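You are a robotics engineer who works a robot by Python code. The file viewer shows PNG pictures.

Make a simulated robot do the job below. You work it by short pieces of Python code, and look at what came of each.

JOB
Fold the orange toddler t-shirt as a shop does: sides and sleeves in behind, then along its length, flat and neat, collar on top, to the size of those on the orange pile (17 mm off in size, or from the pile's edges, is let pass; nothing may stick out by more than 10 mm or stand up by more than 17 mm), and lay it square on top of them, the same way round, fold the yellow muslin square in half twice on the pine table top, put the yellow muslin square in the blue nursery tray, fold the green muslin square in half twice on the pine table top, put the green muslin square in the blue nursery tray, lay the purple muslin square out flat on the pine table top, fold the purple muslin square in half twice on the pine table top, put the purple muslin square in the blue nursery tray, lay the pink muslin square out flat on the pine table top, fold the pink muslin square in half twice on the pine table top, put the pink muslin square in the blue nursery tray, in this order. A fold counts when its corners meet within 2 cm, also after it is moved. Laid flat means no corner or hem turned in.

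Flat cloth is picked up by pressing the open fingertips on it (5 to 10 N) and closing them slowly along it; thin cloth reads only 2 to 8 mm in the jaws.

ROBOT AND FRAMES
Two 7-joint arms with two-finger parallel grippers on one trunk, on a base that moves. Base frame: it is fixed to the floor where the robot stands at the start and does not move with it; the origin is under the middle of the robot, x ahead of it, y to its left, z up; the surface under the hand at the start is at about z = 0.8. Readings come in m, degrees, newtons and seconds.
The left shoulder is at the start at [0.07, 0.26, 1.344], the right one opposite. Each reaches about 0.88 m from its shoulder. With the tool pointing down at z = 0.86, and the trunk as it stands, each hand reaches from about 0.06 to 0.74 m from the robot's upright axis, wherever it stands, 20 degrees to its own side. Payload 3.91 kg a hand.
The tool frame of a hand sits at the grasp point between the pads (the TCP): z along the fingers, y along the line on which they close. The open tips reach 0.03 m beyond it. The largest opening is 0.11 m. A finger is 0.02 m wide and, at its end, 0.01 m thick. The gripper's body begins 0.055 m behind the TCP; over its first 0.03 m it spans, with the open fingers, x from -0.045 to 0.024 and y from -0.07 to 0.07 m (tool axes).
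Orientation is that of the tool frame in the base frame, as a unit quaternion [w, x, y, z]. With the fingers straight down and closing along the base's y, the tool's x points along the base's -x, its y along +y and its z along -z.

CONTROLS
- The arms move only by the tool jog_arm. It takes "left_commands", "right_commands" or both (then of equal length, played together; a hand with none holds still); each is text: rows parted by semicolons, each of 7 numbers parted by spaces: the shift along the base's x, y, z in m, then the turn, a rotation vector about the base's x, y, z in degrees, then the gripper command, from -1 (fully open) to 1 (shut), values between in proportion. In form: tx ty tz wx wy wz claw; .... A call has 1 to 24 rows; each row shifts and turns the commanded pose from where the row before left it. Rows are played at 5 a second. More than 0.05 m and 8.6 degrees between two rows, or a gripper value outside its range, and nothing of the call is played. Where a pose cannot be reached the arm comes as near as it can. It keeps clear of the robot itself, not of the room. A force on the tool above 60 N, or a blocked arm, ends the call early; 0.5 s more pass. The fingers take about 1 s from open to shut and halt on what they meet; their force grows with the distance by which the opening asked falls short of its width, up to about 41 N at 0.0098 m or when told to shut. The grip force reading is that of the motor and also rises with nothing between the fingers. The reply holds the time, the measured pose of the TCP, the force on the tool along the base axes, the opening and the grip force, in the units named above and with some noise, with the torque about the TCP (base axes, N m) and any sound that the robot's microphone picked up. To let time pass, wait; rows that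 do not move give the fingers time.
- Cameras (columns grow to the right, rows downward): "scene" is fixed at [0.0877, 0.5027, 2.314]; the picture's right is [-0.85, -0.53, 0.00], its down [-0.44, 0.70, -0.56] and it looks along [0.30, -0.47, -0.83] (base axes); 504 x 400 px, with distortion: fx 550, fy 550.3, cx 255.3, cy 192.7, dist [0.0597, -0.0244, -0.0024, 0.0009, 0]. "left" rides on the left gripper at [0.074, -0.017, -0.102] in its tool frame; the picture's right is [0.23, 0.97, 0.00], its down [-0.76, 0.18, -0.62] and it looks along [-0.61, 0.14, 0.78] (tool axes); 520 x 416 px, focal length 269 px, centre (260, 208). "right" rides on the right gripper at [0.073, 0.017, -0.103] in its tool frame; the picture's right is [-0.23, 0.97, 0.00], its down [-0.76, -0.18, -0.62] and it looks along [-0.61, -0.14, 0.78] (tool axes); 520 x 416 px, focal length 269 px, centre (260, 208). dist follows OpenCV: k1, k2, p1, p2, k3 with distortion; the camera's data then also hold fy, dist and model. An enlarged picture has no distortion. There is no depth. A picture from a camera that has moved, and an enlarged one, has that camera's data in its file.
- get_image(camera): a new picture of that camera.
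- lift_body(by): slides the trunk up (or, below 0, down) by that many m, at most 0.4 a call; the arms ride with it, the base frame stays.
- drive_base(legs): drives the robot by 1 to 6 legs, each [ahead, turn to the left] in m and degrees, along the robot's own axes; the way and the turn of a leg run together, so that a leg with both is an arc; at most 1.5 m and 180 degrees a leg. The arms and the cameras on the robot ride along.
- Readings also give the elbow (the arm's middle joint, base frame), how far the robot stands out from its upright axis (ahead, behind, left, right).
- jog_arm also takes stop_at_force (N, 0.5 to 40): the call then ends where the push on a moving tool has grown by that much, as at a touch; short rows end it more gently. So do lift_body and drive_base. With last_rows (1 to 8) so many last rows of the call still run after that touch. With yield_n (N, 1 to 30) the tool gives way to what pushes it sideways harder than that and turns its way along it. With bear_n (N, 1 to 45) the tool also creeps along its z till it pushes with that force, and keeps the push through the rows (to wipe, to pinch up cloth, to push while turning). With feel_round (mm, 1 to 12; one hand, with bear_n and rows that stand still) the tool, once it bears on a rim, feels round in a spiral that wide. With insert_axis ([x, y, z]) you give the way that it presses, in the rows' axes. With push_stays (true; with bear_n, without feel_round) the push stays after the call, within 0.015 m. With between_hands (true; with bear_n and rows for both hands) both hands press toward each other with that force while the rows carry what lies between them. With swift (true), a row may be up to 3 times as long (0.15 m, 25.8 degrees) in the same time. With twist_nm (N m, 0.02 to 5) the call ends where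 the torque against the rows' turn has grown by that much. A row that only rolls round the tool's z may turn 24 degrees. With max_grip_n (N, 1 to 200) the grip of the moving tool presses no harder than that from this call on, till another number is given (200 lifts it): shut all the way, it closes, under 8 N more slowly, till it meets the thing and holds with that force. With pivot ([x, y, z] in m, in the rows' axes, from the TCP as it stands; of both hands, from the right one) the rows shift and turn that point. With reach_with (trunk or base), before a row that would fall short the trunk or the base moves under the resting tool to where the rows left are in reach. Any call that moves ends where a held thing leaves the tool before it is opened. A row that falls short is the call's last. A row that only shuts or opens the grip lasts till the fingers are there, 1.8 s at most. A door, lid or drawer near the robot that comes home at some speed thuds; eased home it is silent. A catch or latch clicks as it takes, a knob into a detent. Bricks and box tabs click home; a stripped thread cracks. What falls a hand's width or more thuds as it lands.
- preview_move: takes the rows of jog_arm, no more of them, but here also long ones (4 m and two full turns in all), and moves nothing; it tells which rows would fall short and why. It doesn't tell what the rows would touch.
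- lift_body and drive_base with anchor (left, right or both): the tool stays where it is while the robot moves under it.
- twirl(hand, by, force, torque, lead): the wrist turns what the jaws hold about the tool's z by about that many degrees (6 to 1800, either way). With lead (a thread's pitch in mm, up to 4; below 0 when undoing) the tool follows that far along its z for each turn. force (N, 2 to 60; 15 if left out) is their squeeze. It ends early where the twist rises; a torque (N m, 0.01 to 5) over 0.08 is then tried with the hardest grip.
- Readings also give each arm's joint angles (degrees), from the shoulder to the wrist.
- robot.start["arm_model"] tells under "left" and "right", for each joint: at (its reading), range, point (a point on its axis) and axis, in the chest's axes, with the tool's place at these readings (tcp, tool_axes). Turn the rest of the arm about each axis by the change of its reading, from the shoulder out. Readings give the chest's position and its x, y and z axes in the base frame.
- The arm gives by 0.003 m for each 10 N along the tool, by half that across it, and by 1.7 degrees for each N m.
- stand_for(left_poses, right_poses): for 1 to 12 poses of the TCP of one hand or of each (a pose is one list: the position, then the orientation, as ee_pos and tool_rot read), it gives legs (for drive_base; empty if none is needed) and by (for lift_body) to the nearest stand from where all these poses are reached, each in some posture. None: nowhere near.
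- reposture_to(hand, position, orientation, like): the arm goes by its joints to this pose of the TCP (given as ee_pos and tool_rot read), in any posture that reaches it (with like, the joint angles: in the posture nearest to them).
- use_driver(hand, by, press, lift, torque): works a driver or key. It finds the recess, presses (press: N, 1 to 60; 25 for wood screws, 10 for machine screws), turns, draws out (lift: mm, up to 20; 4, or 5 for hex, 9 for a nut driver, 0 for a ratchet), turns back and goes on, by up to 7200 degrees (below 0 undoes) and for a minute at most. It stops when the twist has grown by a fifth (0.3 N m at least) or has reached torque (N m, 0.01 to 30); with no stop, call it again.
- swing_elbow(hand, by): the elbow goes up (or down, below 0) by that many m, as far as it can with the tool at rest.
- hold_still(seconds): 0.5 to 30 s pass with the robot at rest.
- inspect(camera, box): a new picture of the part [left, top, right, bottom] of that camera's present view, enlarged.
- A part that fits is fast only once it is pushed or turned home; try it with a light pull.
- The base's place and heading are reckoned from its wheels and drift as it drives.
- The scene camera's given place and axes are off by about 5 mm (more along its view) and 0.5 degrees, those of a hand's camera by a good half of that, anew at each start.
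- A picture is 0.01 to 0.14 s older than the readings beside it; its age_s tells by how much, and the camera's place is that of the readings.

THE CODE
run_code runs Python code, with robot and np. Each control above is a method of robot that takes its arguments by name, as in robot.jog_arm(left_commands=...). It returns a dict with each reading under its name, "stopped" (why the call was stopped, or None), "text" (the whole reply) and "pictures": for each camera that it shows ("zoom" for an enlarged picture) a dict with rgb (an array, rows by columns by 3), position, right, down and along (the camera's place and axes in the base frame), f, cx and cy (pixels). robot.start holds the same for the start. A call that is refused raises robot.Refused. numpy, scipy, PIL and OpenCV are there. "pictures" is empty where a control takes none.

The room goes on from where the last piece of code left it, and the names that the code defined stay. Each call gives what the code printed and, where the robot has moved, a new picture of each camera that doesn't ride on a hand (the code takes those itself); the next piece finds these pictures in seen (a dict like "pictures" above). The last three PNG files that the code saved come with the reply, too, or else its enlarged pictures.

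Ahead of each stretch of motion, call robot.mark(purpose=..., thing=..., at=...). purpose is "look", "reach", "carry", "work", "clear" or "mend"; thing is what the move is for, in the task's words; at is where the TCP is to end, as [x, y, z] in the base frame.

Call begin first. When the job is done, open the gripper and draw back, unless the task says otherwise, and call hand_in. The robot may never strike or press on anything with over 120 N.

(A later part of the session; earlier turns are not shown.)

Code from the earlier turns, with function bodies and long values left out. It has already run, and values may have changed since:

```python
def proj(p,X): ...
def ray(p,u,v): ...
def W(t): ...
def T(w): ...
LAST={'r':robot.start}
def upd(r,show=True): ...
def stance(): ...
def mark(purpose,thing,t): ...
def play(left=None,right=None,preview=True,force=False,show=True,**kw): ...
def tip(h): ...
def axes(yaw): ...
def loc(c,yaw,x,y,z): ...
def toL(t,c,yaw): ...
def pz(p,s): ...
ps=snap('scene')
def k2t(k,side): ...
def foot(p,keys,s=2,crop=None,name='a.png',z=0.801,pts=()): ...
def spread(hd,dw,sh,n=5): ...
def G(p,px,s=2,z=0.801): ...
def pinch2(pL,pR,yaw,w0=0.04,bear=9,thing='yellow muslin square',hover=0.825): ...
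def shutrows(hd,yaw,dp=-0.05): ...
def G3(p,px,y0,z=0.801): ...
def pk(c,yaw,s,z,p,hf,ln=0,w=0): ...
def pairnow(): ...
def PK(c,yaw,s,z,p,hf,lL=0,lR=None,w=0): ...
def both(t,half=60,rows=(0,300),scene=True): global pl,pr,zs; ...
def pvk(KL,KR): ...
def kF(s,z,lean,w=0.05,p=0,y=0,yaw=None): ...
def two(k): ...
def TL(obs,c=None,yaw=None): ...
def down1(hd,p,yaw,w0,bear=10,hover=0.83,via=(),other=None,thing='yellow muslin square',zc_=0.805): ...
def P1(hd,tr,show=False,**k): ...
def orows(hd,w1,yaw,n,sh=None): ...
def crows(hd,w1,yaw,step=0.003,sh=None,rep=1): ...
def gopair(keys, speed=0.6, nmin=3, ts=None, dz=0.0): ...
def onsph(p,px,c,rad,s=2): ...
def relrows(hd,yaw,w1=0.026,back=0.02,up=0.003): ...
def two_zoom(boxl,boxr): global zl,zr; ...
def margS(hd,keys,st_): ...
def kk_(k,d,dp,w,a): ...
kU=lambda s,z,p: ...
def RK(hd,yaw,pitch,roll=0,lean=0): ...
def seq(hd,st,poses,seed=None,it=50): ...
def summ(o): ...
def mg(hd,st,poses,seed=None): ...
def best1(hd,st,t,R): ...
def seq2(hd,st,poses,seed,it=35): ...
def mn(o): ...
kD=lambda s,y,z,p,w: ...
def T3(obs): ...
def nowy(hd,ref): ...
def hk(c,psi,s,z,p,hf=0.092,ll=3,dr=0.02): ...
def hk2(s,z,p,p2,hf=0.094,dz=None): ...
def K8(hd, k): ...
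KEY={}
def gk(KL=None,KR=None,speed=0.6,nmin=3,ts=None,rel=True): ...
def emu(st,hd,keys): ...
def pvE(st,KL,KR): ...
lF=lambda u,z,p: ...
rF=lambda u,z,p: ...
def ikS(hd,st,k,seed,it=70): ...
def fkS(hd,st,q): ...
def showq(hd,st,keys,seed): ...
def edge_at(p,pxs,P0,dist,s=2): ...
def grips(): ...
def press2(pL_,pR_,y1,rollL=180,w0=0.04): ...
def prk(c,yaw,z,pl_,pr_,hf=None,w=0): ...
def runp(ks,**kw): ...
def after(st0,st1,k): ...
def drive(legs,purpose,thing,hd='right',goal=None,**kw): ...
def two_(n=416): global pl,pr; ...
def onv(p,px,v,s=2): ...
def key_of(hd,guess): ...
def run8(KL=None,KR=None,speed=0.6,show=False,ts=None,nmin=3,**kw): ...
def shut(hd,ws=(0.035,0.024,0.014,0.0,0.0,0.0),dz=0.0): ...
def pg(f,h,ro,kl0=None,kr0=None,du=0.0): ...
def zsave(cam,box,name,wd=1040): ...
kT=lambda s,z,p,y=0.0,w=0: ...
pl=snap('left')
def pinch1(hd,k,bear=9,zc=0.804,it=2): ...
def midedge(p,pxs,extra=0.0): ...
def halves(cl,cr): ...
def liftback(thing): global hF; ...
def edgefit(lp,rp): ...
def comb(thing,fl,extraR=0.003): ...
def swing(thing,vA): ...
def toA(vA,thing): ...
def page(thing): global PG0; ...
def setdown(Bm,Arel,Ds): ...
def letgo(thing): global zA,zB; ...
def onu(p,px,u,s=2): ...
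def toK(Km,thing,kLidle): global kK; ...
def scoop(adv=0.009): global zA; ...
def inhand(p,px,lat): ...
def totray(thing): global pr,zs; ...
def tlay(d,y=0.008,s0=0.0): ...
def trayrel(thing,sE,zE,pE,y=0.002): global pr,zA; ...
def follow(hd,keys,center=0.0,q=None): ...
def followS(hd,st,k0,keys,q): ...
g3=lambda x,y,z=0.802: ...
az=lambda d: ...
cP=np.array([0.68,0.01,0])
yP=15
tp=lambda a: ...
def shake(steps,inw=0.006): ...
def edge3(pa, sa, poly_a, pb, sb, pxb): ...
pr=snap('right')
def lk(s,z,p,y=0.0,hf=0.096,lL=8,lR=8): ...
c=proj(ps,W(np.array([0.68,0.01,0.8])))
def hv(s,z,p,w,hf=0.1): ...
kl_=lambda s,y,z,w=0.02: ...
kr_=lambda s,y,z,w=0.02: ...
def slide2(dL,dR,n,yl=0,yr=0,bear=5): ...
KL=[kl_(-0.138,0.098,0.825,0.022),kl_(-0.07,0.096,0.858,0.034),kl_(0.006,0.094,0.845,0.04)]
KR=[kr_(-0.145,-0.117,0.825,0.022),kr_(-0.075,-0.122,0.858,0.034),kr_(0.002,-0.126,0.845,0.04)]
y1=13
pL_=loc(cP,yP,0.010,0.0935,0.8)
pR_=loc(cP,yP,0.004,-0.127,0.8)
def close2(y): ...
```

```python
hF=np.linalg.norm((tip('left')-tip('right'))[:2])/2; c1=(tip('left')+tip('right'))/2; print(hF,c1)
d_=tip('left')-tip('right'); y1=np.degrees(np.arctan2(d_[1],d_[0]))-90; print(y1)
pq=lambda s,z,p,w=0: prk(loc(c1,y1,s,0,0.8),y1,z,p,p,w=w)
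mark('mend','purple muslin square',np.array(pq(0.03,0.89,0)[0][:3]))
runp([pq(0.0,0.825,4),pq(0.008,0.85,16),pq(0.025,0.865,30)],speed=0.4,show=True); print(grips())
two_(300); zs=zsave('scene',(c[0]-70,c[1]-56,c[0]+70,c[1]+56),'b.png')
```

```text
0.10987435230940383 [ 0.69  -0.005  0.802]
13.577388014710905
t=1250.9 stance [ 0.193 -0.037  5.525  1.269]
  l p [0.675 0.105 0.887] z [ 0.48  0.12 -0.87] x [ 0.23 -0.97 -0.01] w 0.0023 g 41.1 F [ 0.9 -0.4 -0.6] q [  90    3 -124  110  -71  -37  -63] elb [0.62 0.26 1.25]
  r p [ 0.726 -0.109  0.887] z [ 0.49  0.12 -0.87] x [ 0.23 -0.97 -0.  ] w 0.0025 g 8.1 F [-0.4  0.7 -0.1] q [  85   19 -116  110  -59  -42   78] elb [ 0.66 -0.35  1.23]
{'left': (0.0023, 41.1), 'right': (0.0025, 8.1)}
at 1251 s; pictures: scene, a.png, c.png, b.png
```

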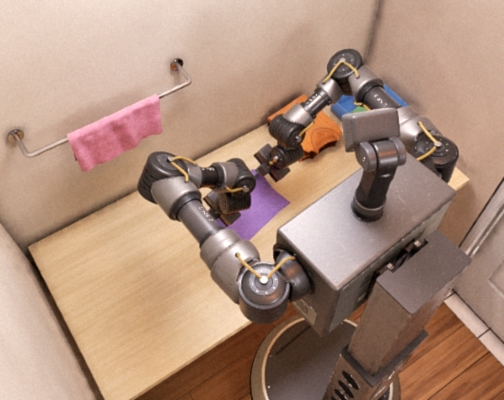

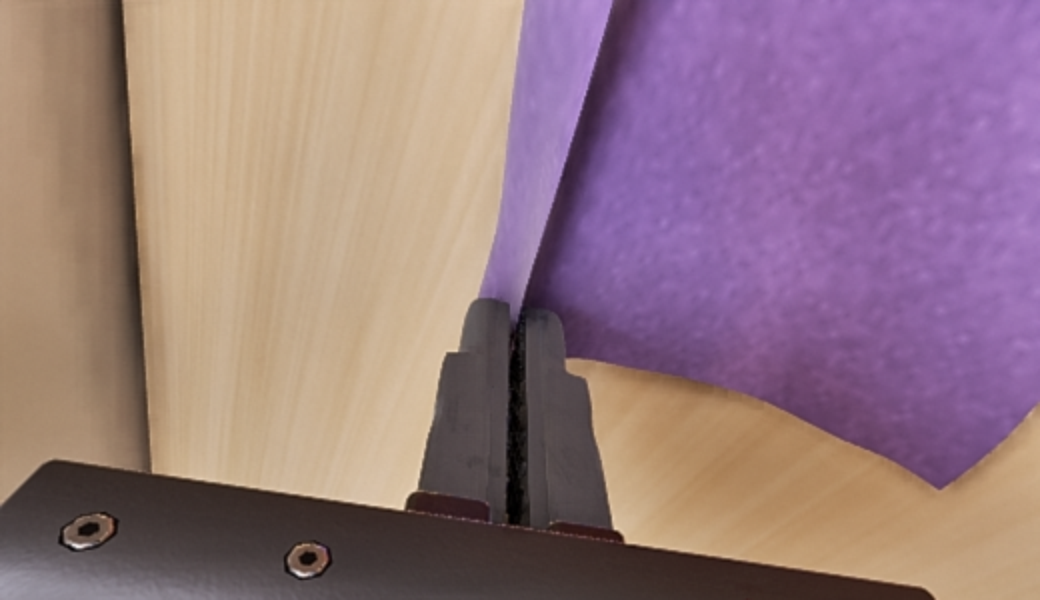

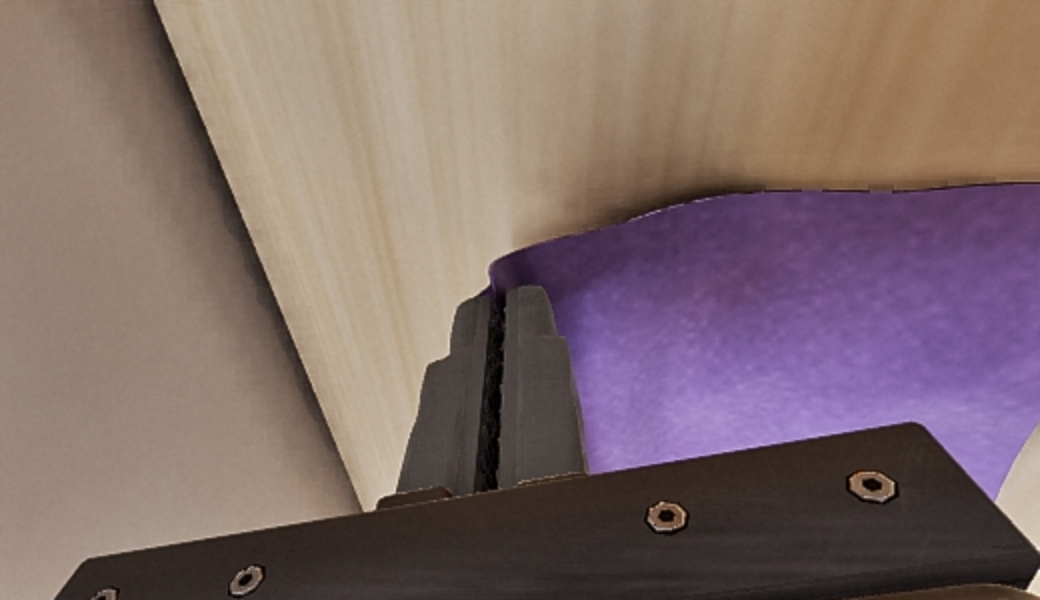

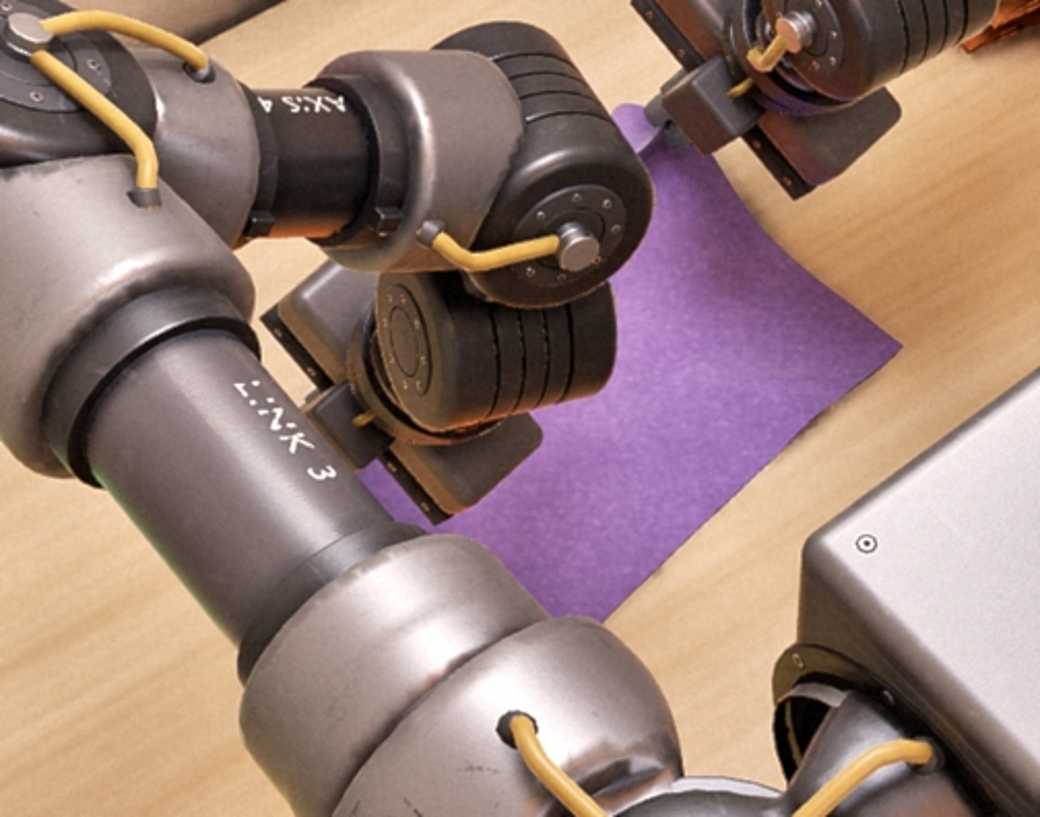

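```python
ks=[pq(0.042,0.863,46)]
print(pvE(stance(),[ks[0][0],pq(0.025,0.828,42)[0]],[ks[0][1],pq(0.025,0.828,42)[1]]))
runp(ks,speed=0.4,show=True); print(grips())
two_(300); zs=zsave('scene',(c[0]-60,c[1]-56,c[0]+40,c[1]+24),'b.png')
```

```text
every row is in reach
t=1253.1 stance [ 0.193 -0.036  5.525  1.269]
  l p [0.685 0.108 0.884] z [ 0.7   0.17 -0.69] x [ 0.24 -0.97  0.01] w 0.0023 g 41.0 F [ 0.9 -0.6 -0.5] q [  90  -11 -138  110  -80  -50  -37] elb [0.61 0.17 1.25]
  r p [ 0.736 -0.107  0.884] z [ 0.7   0.17 -0.7 ] x [ 0.24 -0.97  0.  ] w 0.0025 g 7.6 F [-0.6  1.1  0.1] q [  82   20 -120  112  -48  -64   72] elb [ 0.66 -0.36  1.2 ]
{'left': (0.0023, 41.0), 'right': (0.0025, 7.6)}
at 1253 s; pictures: scene, a.png, c.png, b.png
```

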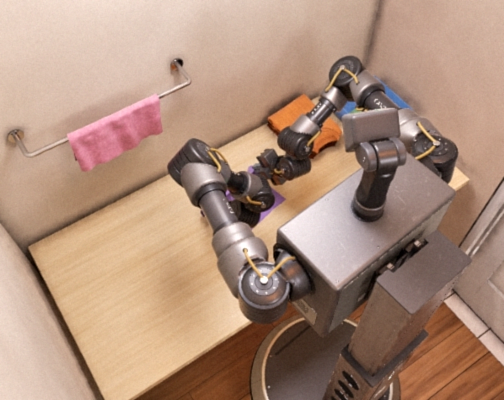

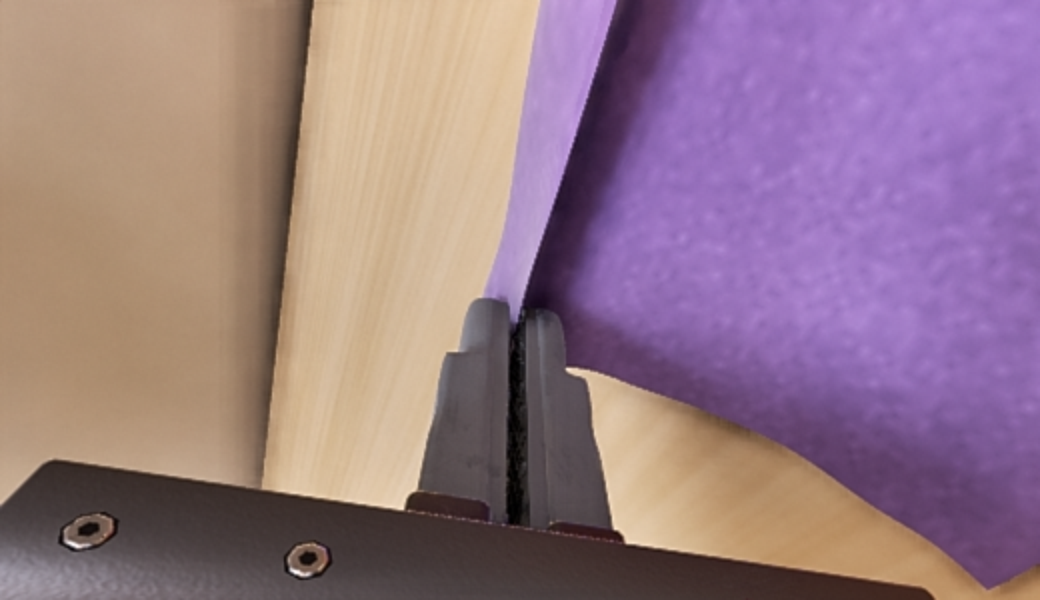

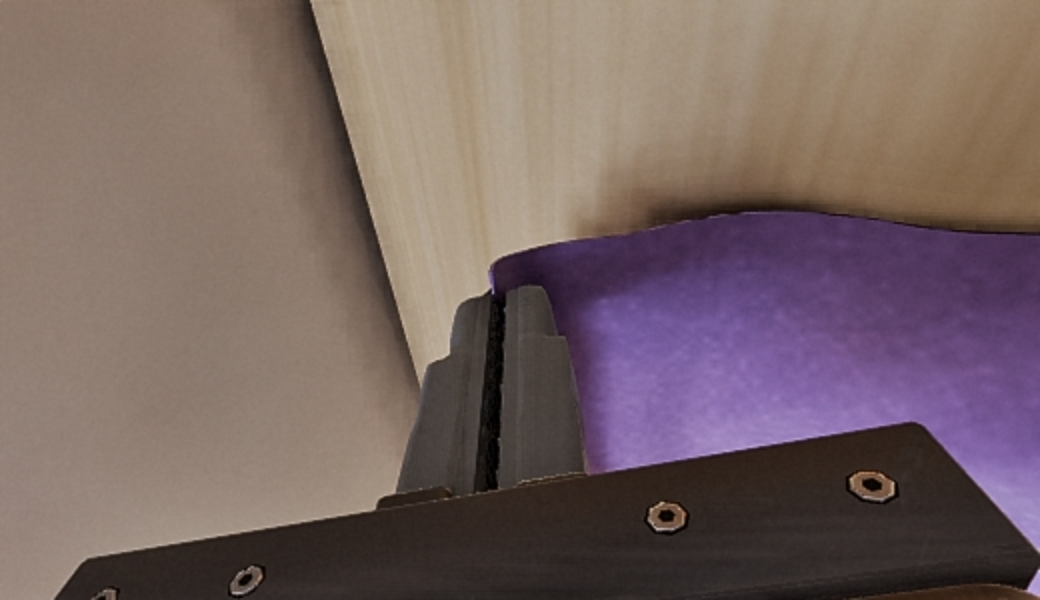

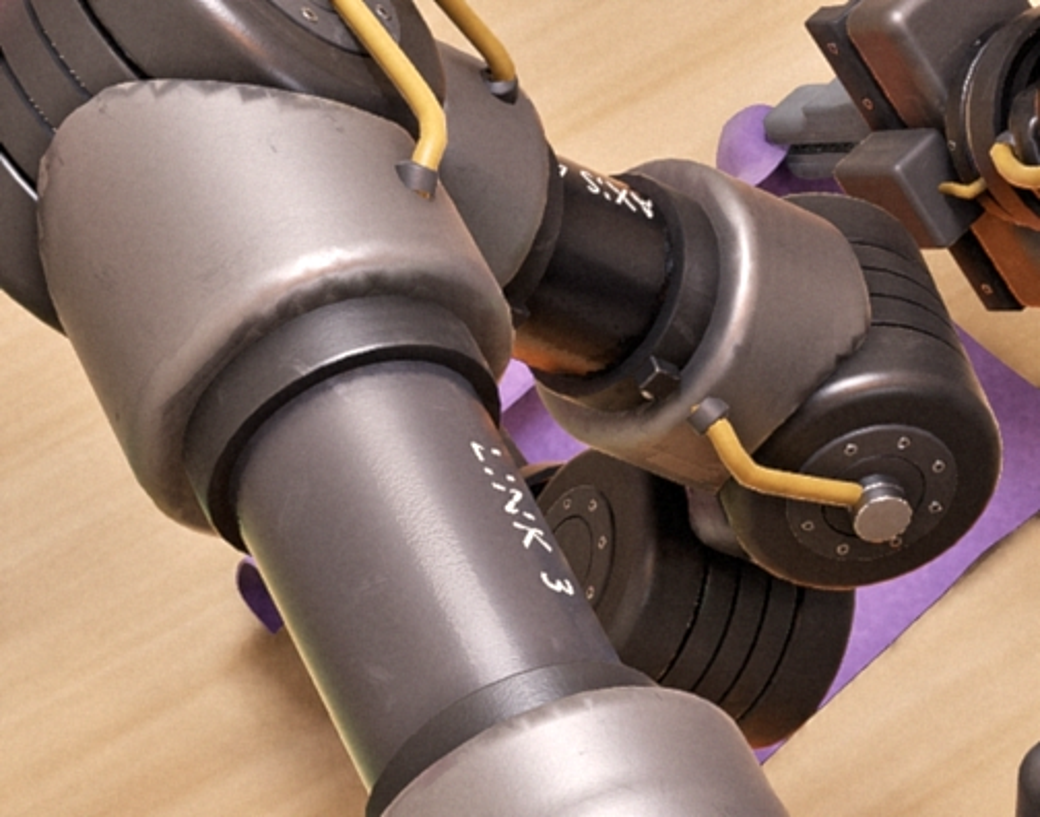

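```python
zs2=zsave('scene',(195,203,215,223),'b.png',wd=800); s2_=800/zs2['rgb'].shape[1]; s_=1040/zs['rgb'].shape[1]
def onl(p,px,y,s,c_=None,yaw=None):
    c_=c1 if c_ is None else c_; yaw=y1 if yaw is None else yaw
    o,d=ray(p,*pz(px,s)); o,d=T(o),T(d); b=axes(yaw)[1]; X=o+d*(y-(o-c_)@b)/(d@b); return toL(X,np.array([c_[0],c_[1],0]),yaw)
for px in [(250,557),(237,575),(245,600),(275,632)]: print(px,onl(zs,(px[0]-28,px[1]-4),hF+0.0135,s_))
print(toL(tip('left'),np.array([c1[0],c1[1],0]),y1), 'NL',toL(G(pl,(987,588)),c1,y1))
print('right tips proj',proj(zs,W(tip('right')))*s_)
```

```text
(250, 557) [0.059 0.123 0.868]
(237, 575) [0.067 0.123 0.849]
(245, 600) [0.065 0.123 0.836]
(275, 632) [0.052 0.123 0.831]
[0.042 0.11  0.863] NL [-0.084  0.126  0.801]
right tips proj [779.683 134.313]
at 1253 s; pictures: b.png
```

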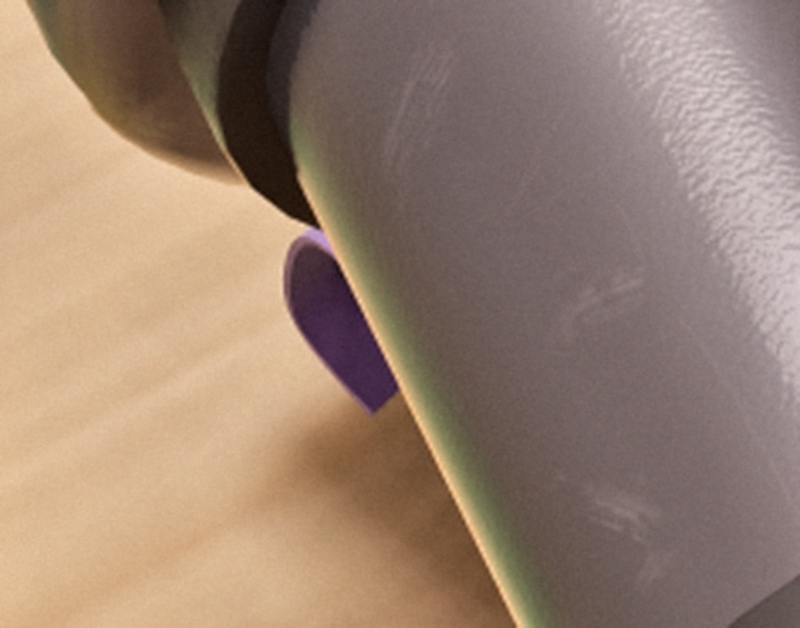

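```python
upd(robot.hold_still(seconds=4),show=False)
zs3=zsave('scene',(195,203,215,223),'b.png',wd=800)
```

```text
at 1257 s; pictures: scene, b.png
```

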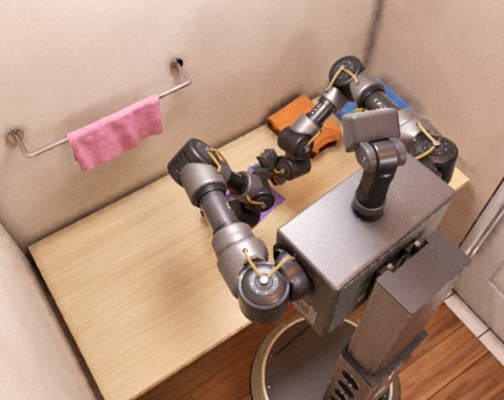

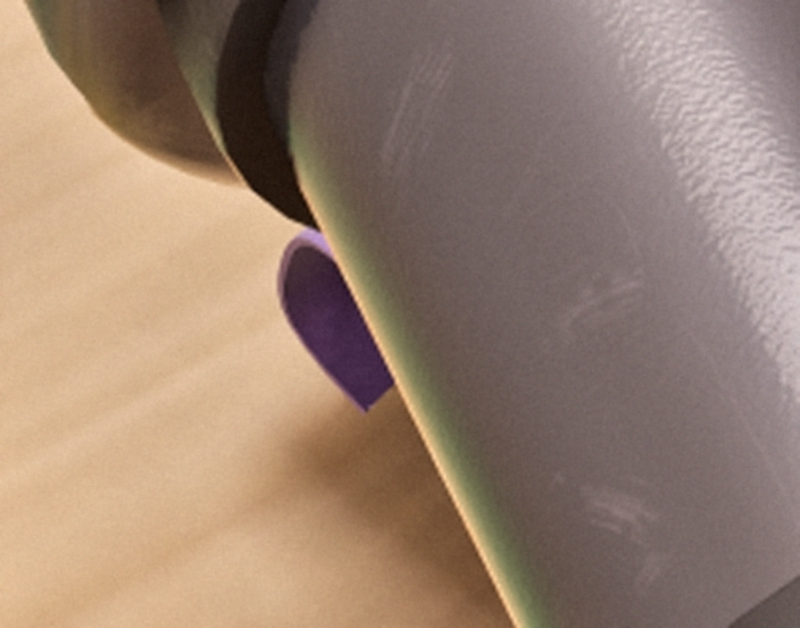

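```python
st=stance()
for dzT in (0,0.12):
    s2=(*st[:3],st[3]+dzT); print('trunk',s2[3])
    ks=[pq(0.07,0.865,55),pq(0.085,0.855,64),pq(0.065,0.838,64),pq(0.04,0.832,62)]
    showq('left',s2,[k[0] for k in ks],LAST['r']['left_joint angles']); showq('right',s2,[k[1] for k in ks],LAST['r']['right_joint angles'])
for p_ in (55,60,64):
    ks=[pq(0.085,0.855,p_),pq(0.04,0.832,p_)]; print(p_,pvE(st,[k[0] for k in ks],[k[1] for k in ks]))
```

```text
trunk 1.2686
[0.73, 0.12, 0.86, 13.58, 55.0, 0.0, 0.0, 180.0] [  88.  -15. -145.  104.  -84.  -54.  -29.] e0.000 cam [0.63 0.02 0.93] elb [0.61 0.15 1.23]
[0.75, 0.12, 0.86, 13.58, 64.0, 0.0, 0.0, 180.0] [  83.  -15. -147.   96.  -84.  -60.  -31.] e0.016 cam [0.65 0.02 0.9 ] elb [0.6  0.15 1.2 ]
[0.73, 0.12, 0.84, 13.58, 64.0, 0.0, 0.0, 180.0] [  81.  -15. -147.   96.  -84.  -61.  -31.] e0.024 cam [0.63 0.02 0.89] elb [0.6  0.15 1.19]
[0.7, 0.11, 0.83, 13.58, 62.0, 0.0, 0.0, 180.0] [  84.  -23. -147.   98.  -84.  -46.  -27.] e0.044 cam [ 0.62 -0.02  0.9 ] elb [0.59 0.1  1.21]
[0.78, -0.09, 0.86, 13.58, 55.0, 0.0, 0.0, 0.0] [  64.   30. -111.  110.    9.  -72.    4.] e0.000 cam [ 0.69 -0.19  0.93] elb [ 0.61 -0.42  1.11]
[0.8, -0.09, 0.86, 13.58, 64.0, 0.0, 0.0, 0.0] [ 39.  27. -91. 102.  49. -57. -50.] e0.000 cam [ 0.69 -0.19  0.9 ] elb [ 0.52 -0.41  1.  ]
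[0.78, -0.1, 0.84, 13.58, 64.0, 0.0, 0.0, 0.0] [ 25.  25. -74. 103.  47. -50. -65.] e0.000 cam [ 0.67 -0.2   0.88] elb [ 0.46 -0.4   0.95]
[0.76, -0.1, 0.83, 13.58, 62.0, 0.0, 0.0, 0.0] [ 16.  23. -65. 106.  46. -49. -73.] e0.000 cam [ 0.65 -0.2   0.88] elb [ 0.41 -0.4   0.93]
trunk 1.3885999999999998
[0.73, 0.12, 0.86, 13.58, 55.0, 0.0, 0.0, 180.0] [  63.    7. -124.   87.  -42.  -79. -101.] e0.000 cam [0.63 0.02 0.93] elb [0.56 0.28 1.2 ]
[0.75, 0.12, 0.86, 13.58, 64.0, 0.0, 0.0, 180.0] [  63.    1. -135.   80.  -36.  -83.  -96.] e0.000 cam [0.64 0.02 0.9 ] elb [0.57 0.25 1.2 ]
[0.73, 0.12, 0.84, 13.58, 64.0, 0.0, 0.0, 180.0] [  61.   -0. -136.   78.  -38.  -84.  -93.] e0.000 cam [0.62 0.02 0.88] elb [0.56 0.24 1.18]
[0.7, 0.11, 0.83, 13.58, 62.0, 0.0, 0.0, 180.0] [  58.    0. -133.   80.  -43.  -87.  -90.] e0.000 cam [0.6  0.01 0.88] elb [0.55 0.24 1.17]
[0.78, -0.09, 0.86, 13.58, 55.0, 0.0, 0.0, 0.0] [  44.   25. -102.   88.   31.  -55.  -22.] e0.000 cam [ 0.69 -0.19  0.93] elb [ 0.54 -0.4   1.13]
[0.8, -0.09, 0.86, 13.58, 64.0, 0.0, 0.0, 0.0] [ 28.  20. -83.  79.  41. -37. -44.] e0.000 cam [ 0.69 -0.19  0.9 ] elb [ 0.47 -0.37  1.07]
[0.78, -0.1, 0.84, 13.58, 64.0, 0.0, 0.0, 0.0] [ 20.  19. -73.  78.  40. -31. -52.] e0.000 cam [ 0.67 -0.2   0.88] elb [ 0.43 -0.37  1.05]
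[0.76, -0.1, 0.83, 13.58, 62.0, 0.0, 0.0, 0.0] [ 15.  19. -68.  82.  40. -31. -57.] e0.000 cam [ 0.65 -0.2   0.88] elb [ 0.4  -0.37  1.04]
55 left hand would fall short: row 2 (row 2: joint 3, 5 at its end (1 is at the shoulder); short by 0.022 m and 0.0 degrees; another posture of the arm reaches the last pose; with reach_with the robot looks for a place from which the rows are in reach)
60 left hand would fall short: row 1, 2 (row 1: joint 3, 5 at its end (1 is at the shoulder); short by 0.006 m and 3.0 degrees; another posture of the arm reaches the last pose; with reach_with the robot looks for a place from which the rows are in reach)
64 left hand would fall short: row 1, 2 (row 1: joint 3, 5 at its end (1 is at the shoulder); short by 0.018 m and 9.0 degrees; another posture of the arm reaches the last pose; with reach_with the robot looks for a place from which the rows are in reach)
at 1257 s; pictures: scene
```

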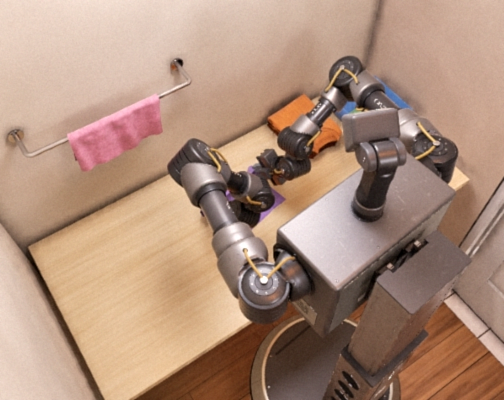

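```python
r=upd(robot.lift_body(by=0.12,anchor='both'),show=False); print(r.get('stopped'))
ks=[pq(0.07,0.866,63)]
print(pvE(stance(),[ks[0][0],pq(0.03,0.833,62)[0]],[ks[0][1],pq(0.03,0.833,62)[1]]))
runp(ks,speed=0.45,show=True); print(grips())
two_(300); cc=proj(ps,W(tip('left'))); print(cc); zs=zsave('scene',(185,160,275,232),'b.png')
```

```text
None
every row is in reach
t=1261.5 stance [ 0.193 -0.036  5.525  1.39 ]
  l p [0.706 0.113 0.88 ] z [ 0.86  0.21 -0.46] x [ 0.24 -0.97 -0.  ] w 0.0023 g 40.9 F [ 1.  -0.2 -0.3] q [  64   -7 -138   77  -73  -78  -57] elb [0.57 0.19 1.2 ]
  r p [ 0.758 -0.101  0.88 ] z [ 0.87  0.21 -0.45] x [ 0.23 -0.97 -0.  ] w 0.0025 g 8.1 F [-0.2  0.8  0.1] q [  63   12 -147   84   44  -67   10] elb [ 0.61 -0.32  1.2 ]
{'left': (0.0023, 40.9), 'right': (0.0025, 8.1)}
[199.442 204.77 ]
at 1262 s; pictures: scene, a.png, c.png, b.png
```

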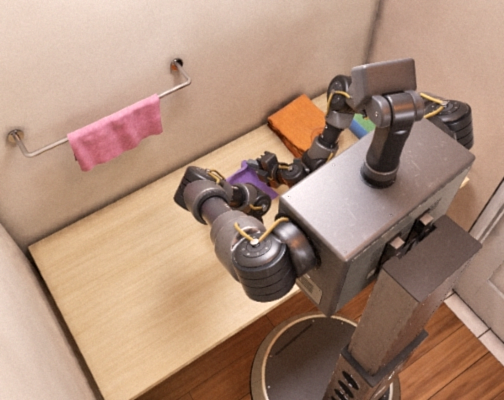

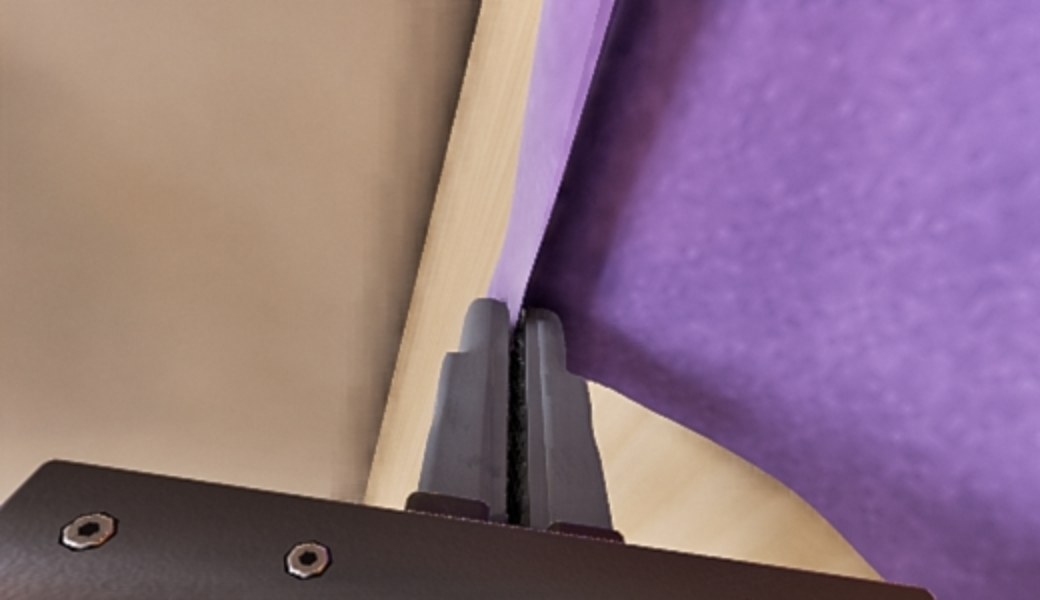

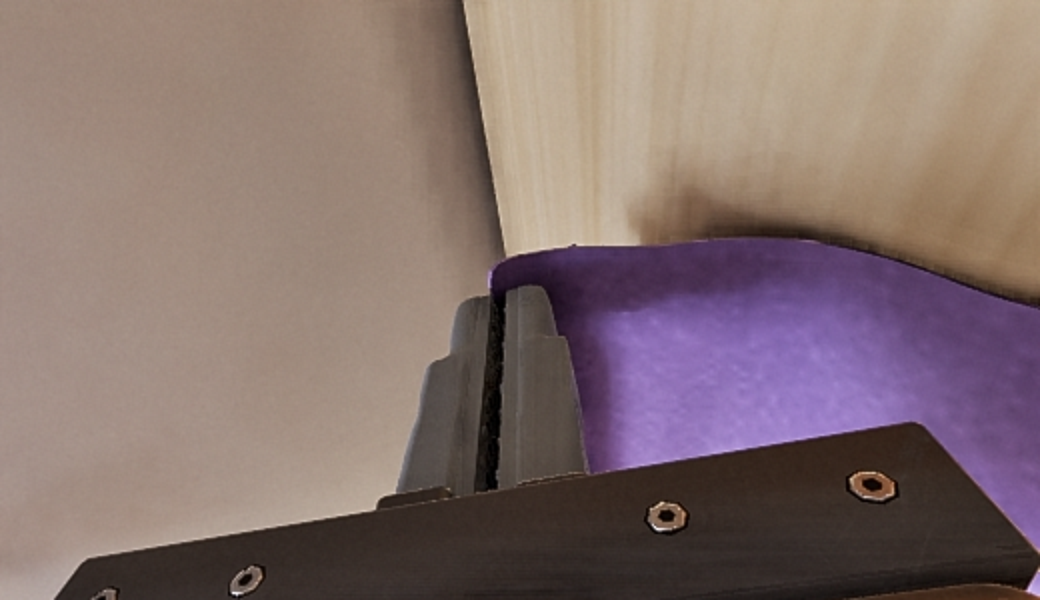

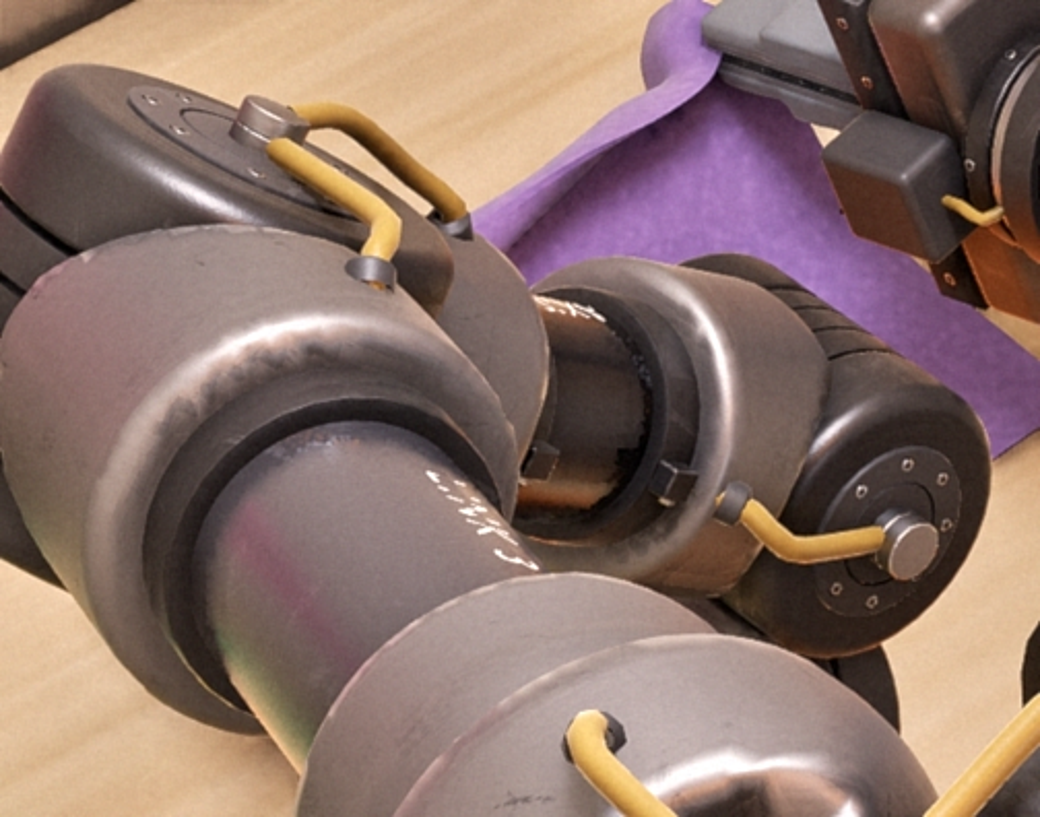

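```python
print('right corner',onl(pr,(575,245),-hF-0.0135,2))
runp([pq(0.069,0.853,63),pq(0.052,0.841,63),pq(0.03,0.832,62)],speed=0.22,show=True); print(grips())
two_(300); zs=zsave('scene',(195,155,275,219),'b.png')
```

```text
right corner [ 0.072 -0.123  0.842]
t=1267.6 stance [ 0.193 -0.037  5.525  1.39 ]
  l p [0.668 0.103 0.846] z [ 0.86  0.21 -0.47] x [ 0.23 -0.97  0.  ] w 0.0023 g 40.7 F [ 1.   0.  -0.1] q [  57   -5 -134   76  -67  -84  -65] elb [0.54 0.2  1.17]
  r p [ 0.72  -0.111  0.846] z [ 0.86  0.21 -0.47] x [ 0.23 -0.97  0.  ] w 0.0025 g 7.6 F [-0.2  0.9 -0.1] q [  52   16 -140   81   56  -62   -8] elb [ 0.57 -0.34  1.14]
{'left': (0.0023, 40.7), 'right': (0.0025, 7.6)}
at 1268 s; pictures: scene, a.png, c.png, b.png
```

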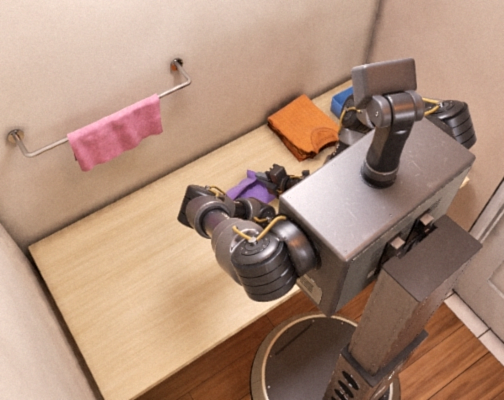

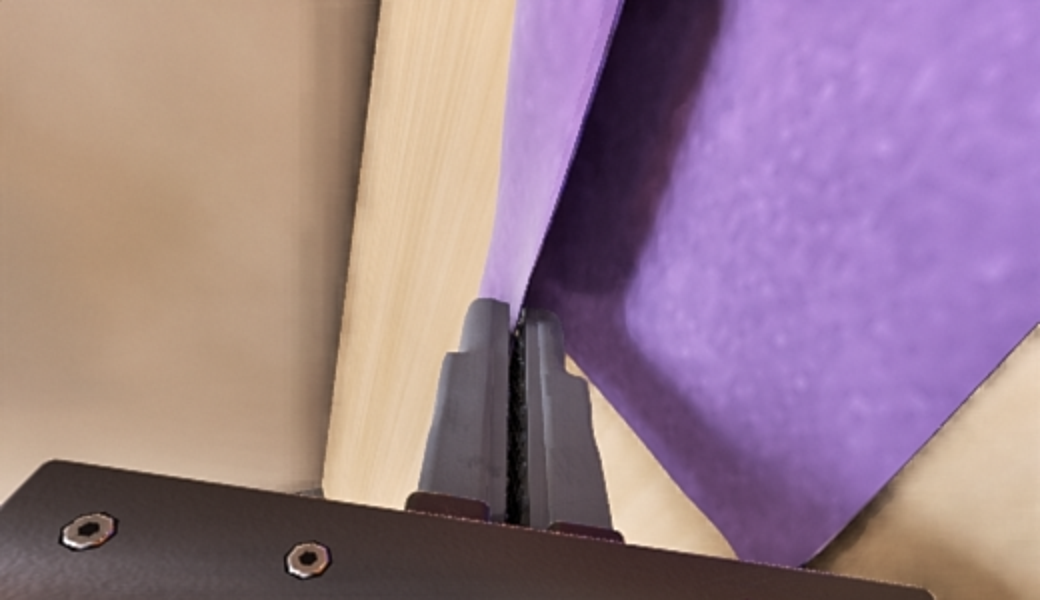

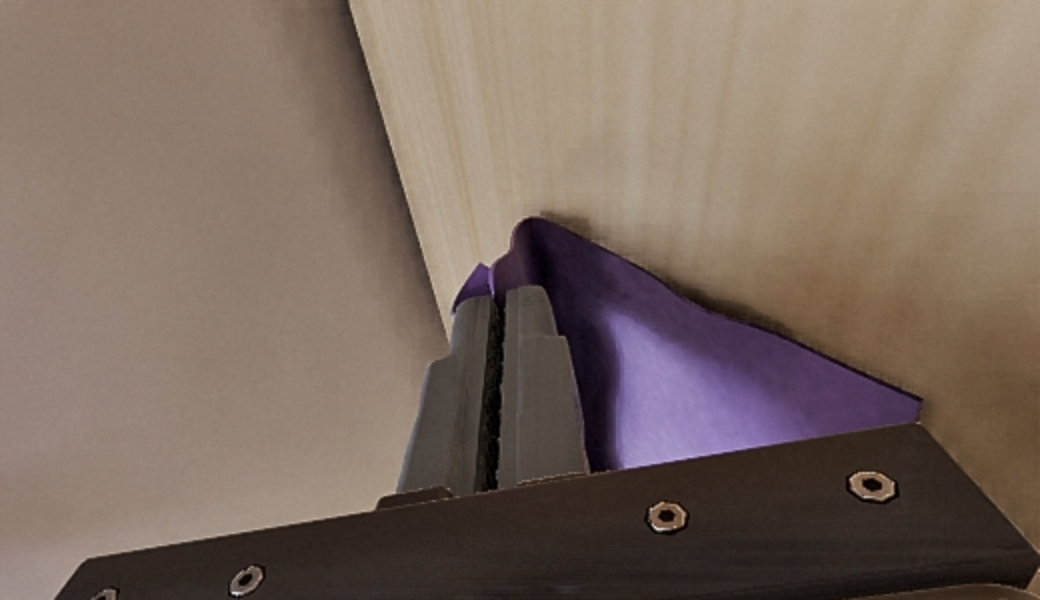

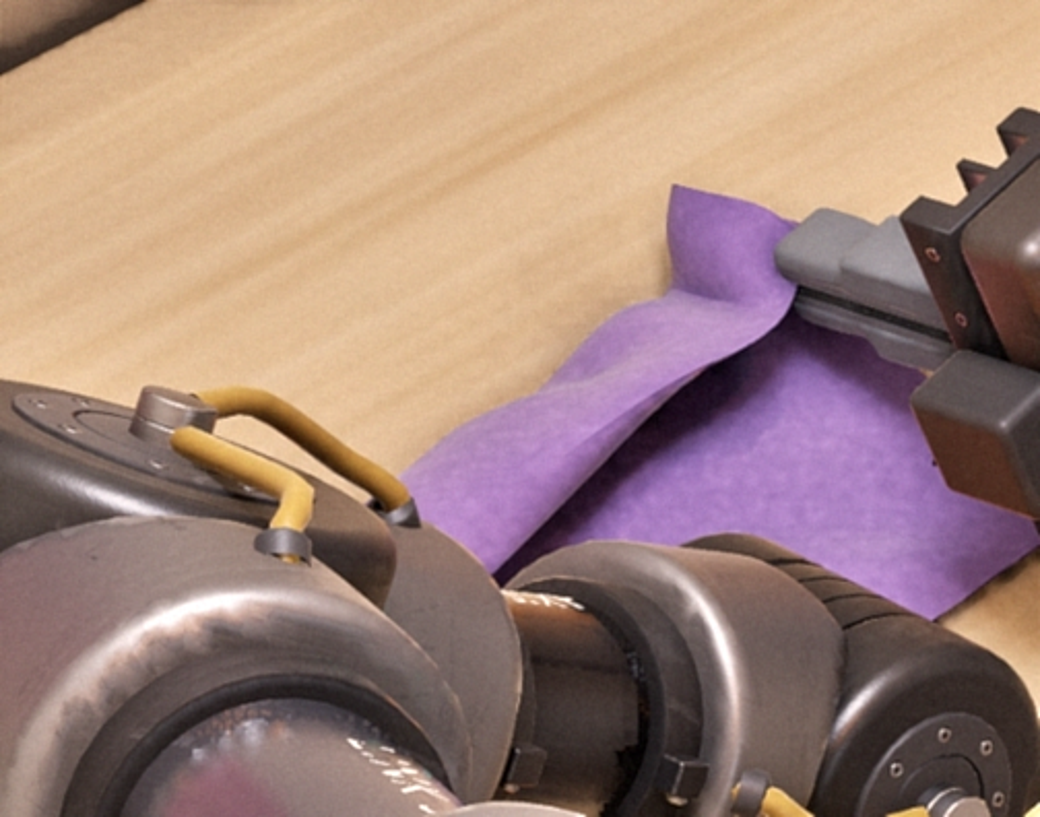

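```python
s_=1040/zs['rgb'].shape[1]; c0=np.array([c1[0],c1[1],0])
for px in [(672,185),(667,240),(672,288),(610,315),(540,390),(450,432),(405,475)]: print(px,[toL(G(zs,px,s_,z),c0,y1)[:2].tolist() for z in (0.803,0.815)])
print('ridge',[toL(G(zs,px,s_,0.83),c0,y1)[:2].tolist() for px in [(790,300),(700,370),(600,470),(500,570)]])
print('corner tri',toL(T3([(zs,(672,185),s_),(pr,(481,263),2)])[0],c0,y1),T3([(zs,(672,185),s_),(pr,(481,263),2)])[1])
zB=zsave('left',(215,0,335,170),'a.png',wd=700); zA=zsave('right',(205,90,305,190),'c.png',wd=800)
```

```text
(672, 185) [[0.0853, -0.1239], [0.0792, -0.1175]]
(667, 240) [[0.074, -0.1097], [0.0679, -0.1034]]
(672, 288) [[0.0624, -0.0991], [0.0564, -0.0929]]
(610, 315) [[0.0685, -0.0817], [0.0625, -0.0756]]
(540, 390) [[0.0656, -0.0518], [0.0597, -0.046]]
(450, 432) [[0.0738, -0.0264], [0.0678, -0.0207]]
(405, 475) [[0.0731, -0.0087], [0.0671, -0.0033]]
ridge [[0.0238, -0.1029], [0.0261, -0.071], [0.0239, -0.031], [0.0217, 0.0083]]
corner tri [ 0.075 -0.113  0.821] [0.001 0.001]
at 1268 s; pictures: a.png, c.png
```

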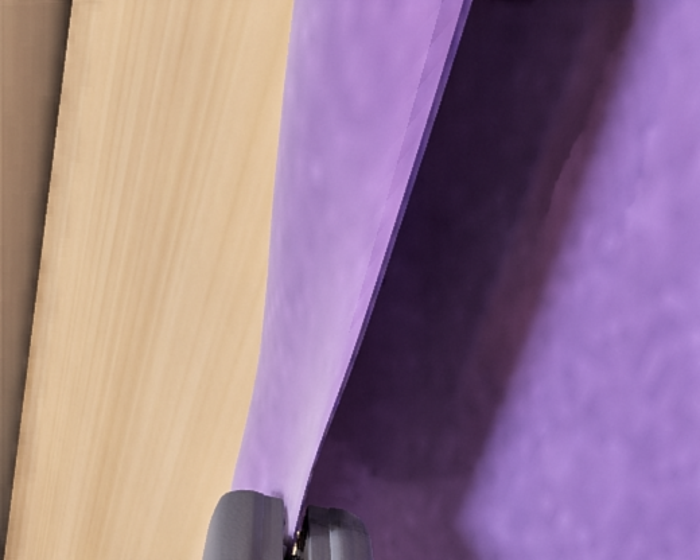

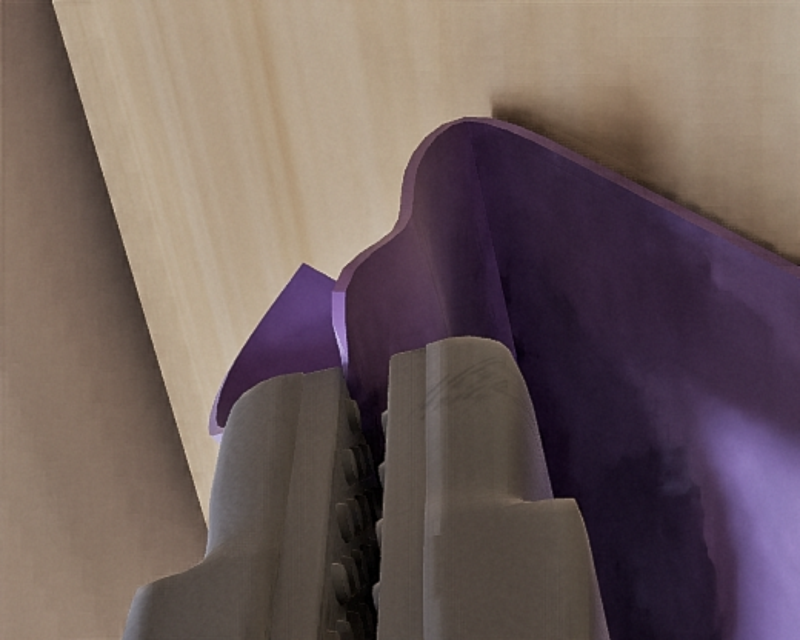

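```python
sA=800/zA['rgb'].shape[1]
for y_ in (-0.118,-0.1235,-0.13):
    print(y_,'corner',onl(zA,(303,265),y_,sA),'mid',onl(zA,(250,335),y_,sA),'apex',onl(zA,(213,430),y_,sA),'bulge',onl(zA,(465,120),y_,sA))
print('corner on table',toL(G(zA,(303,265),sA,0.802),c0,y1),'bulge on table',toL(G(zA,(465,120),sA,0.806),c0,y1))
for px in [(672,185),(667,240)]:
    for q_ in [(213,430),(303,265)]:
        X,e=T3([(zs,px,s_),(zA,q_,sA)]); print(px,q_,toL(X,c0,y1),e)
```

```text
-0.118 corner [ 0.061 -0.118  0.826] mid [ 0.051 -0.118  0.836] apex [ 0.036 -0.118  0.846] bulge [ 0.081 -0.118  0.796]
-0.1235 corner [ 0.048 -0.123  0.83 ] mid [ 0.038 -0.123  0.839] apex [ 0.025 -0.123  0.848] bulge [ 0.066 -0.123  0.803]
-0.13 corner [ 0.032 -0.13   0.835] mid [ 0.023 -0.13   0.844] apex [ 0.011 -0.13   0.852] bulge [ 0.047 -0.13   0.812]
corner on table [ 0.132 -0.09   0.802] bulge on table [ 0.06  -0.126  0.806]
(672, 185) (213, 430) [ 0.067 -0.104  0.839] [0.001 0.001]
(672, 185) (303, 265) [ 0.075 -0.113  0.822] [0.001 0.001]
(667, 240) (213, 430) [ 0.063 -0.1    0.835] [0.006 0.006]
(667, 240) (303, 265) [ 0.072 -0.108  0.817] [0.006 0.006]
at 1268 s; pictures: none, as the robot has not moved
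```

```python
def ons(p,px,s0,s=2):
    o,d=ray(p,*pz(px,s)); o,d=T(o),T(d); a=axes(y1)[0]; X=o+d*(s0-(o-c0)@a)/(d@a); return toL(X,c0,y1)
for px in [(515,5),(505,110),(495,230),(484,290)]: print(px,[ons(pl,px,s0).tolist() for s0 in (0.06,0.068,0.076)])
for px in [(540,390),(450,432),(405,475)]: print(px,[toL(G(zs,px,s_,z),c0,y1).tolist() for z in (0.81,0.82,0.83)])
print(toL(T(pl['position']),c0,y1))
```

```text
(515, 5) [[0.06, 0.0396, 0.8312], [0.068, 0.0398, 0.827], [0.076, 0.04, 0.8228]]
(505, 110) [[0.06, 0.0611, 0.8286], [0.068, 0.0625, 0.8242], [0.076, 0.0639, 0.8199]]
(495, 230) [[0.06, 0.0926, 0.8243], [0.068, 0.0958, 0.8197], [0.076, 0.0991, 0.8151]]
(484, 290) [[0.06, 0.1122, 0.8237], [0.068, 0.1166, 0.8191], [0.076, 0.121, 0.8145]]
(540, 390) [[0.0622, -0.0484, 0.81], [0.0572, -0.0436, 0.82], [0.0522, -0.0387, 0.83]]
(450, 432) [[0.0703, -0.0231, 0.81], [0.0653, -0.0184, 0.82], [0.0603, -0.0137, 0.83]]
(405, 475) [[0.0696, -0.0055, 0.81], [0.0646, -0.001, 0.82], [0.0596, 0.0036, 0.83]]
[-0.078  0.037  0.904]
at 1268 s; pictures: none, as the robot has not moved
```

```python
runp([pq(0.014,0.828,58),pq(-0.003,0.823,51)],speed=0.22,show=True); print(grips())
two_(300); zs=zsave('scene',(195,160,275,224),'b.png'); zA=zsave('right',(205,80,305,180),'c.png',wd=800)
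```

```text
t=1269.5 stance [ 0.193 -0.037  5.525  1.389]
  l p [0.639 0.096 0.842] z [ 0.75  0.18 -0.63] x [ 0.23 -0.97 -0.01] w 0.0023 g 40.7 F [ 0.7  0.3 -0.3] q [  58   -1 -127   84  -68  -79  -71] elb [0.55 0.23 1.17]
  r p [ 0.691 -0.117  0.842] z [ 0.75  0.18 -0.63] x [ 0.23 -0.97 -0.  ] w 0.0025 g 8.0 F [-0.1  0.2  0.1] q [  47   24 -121   91   40  -61  -14] elb [ 0.55 -0.39  1.13]
{'left': (0.0023, 40.7), 'right': (0.0025, 8.0)}
at 1270 s; pictures: scene, a.png, b.png, c.png
```

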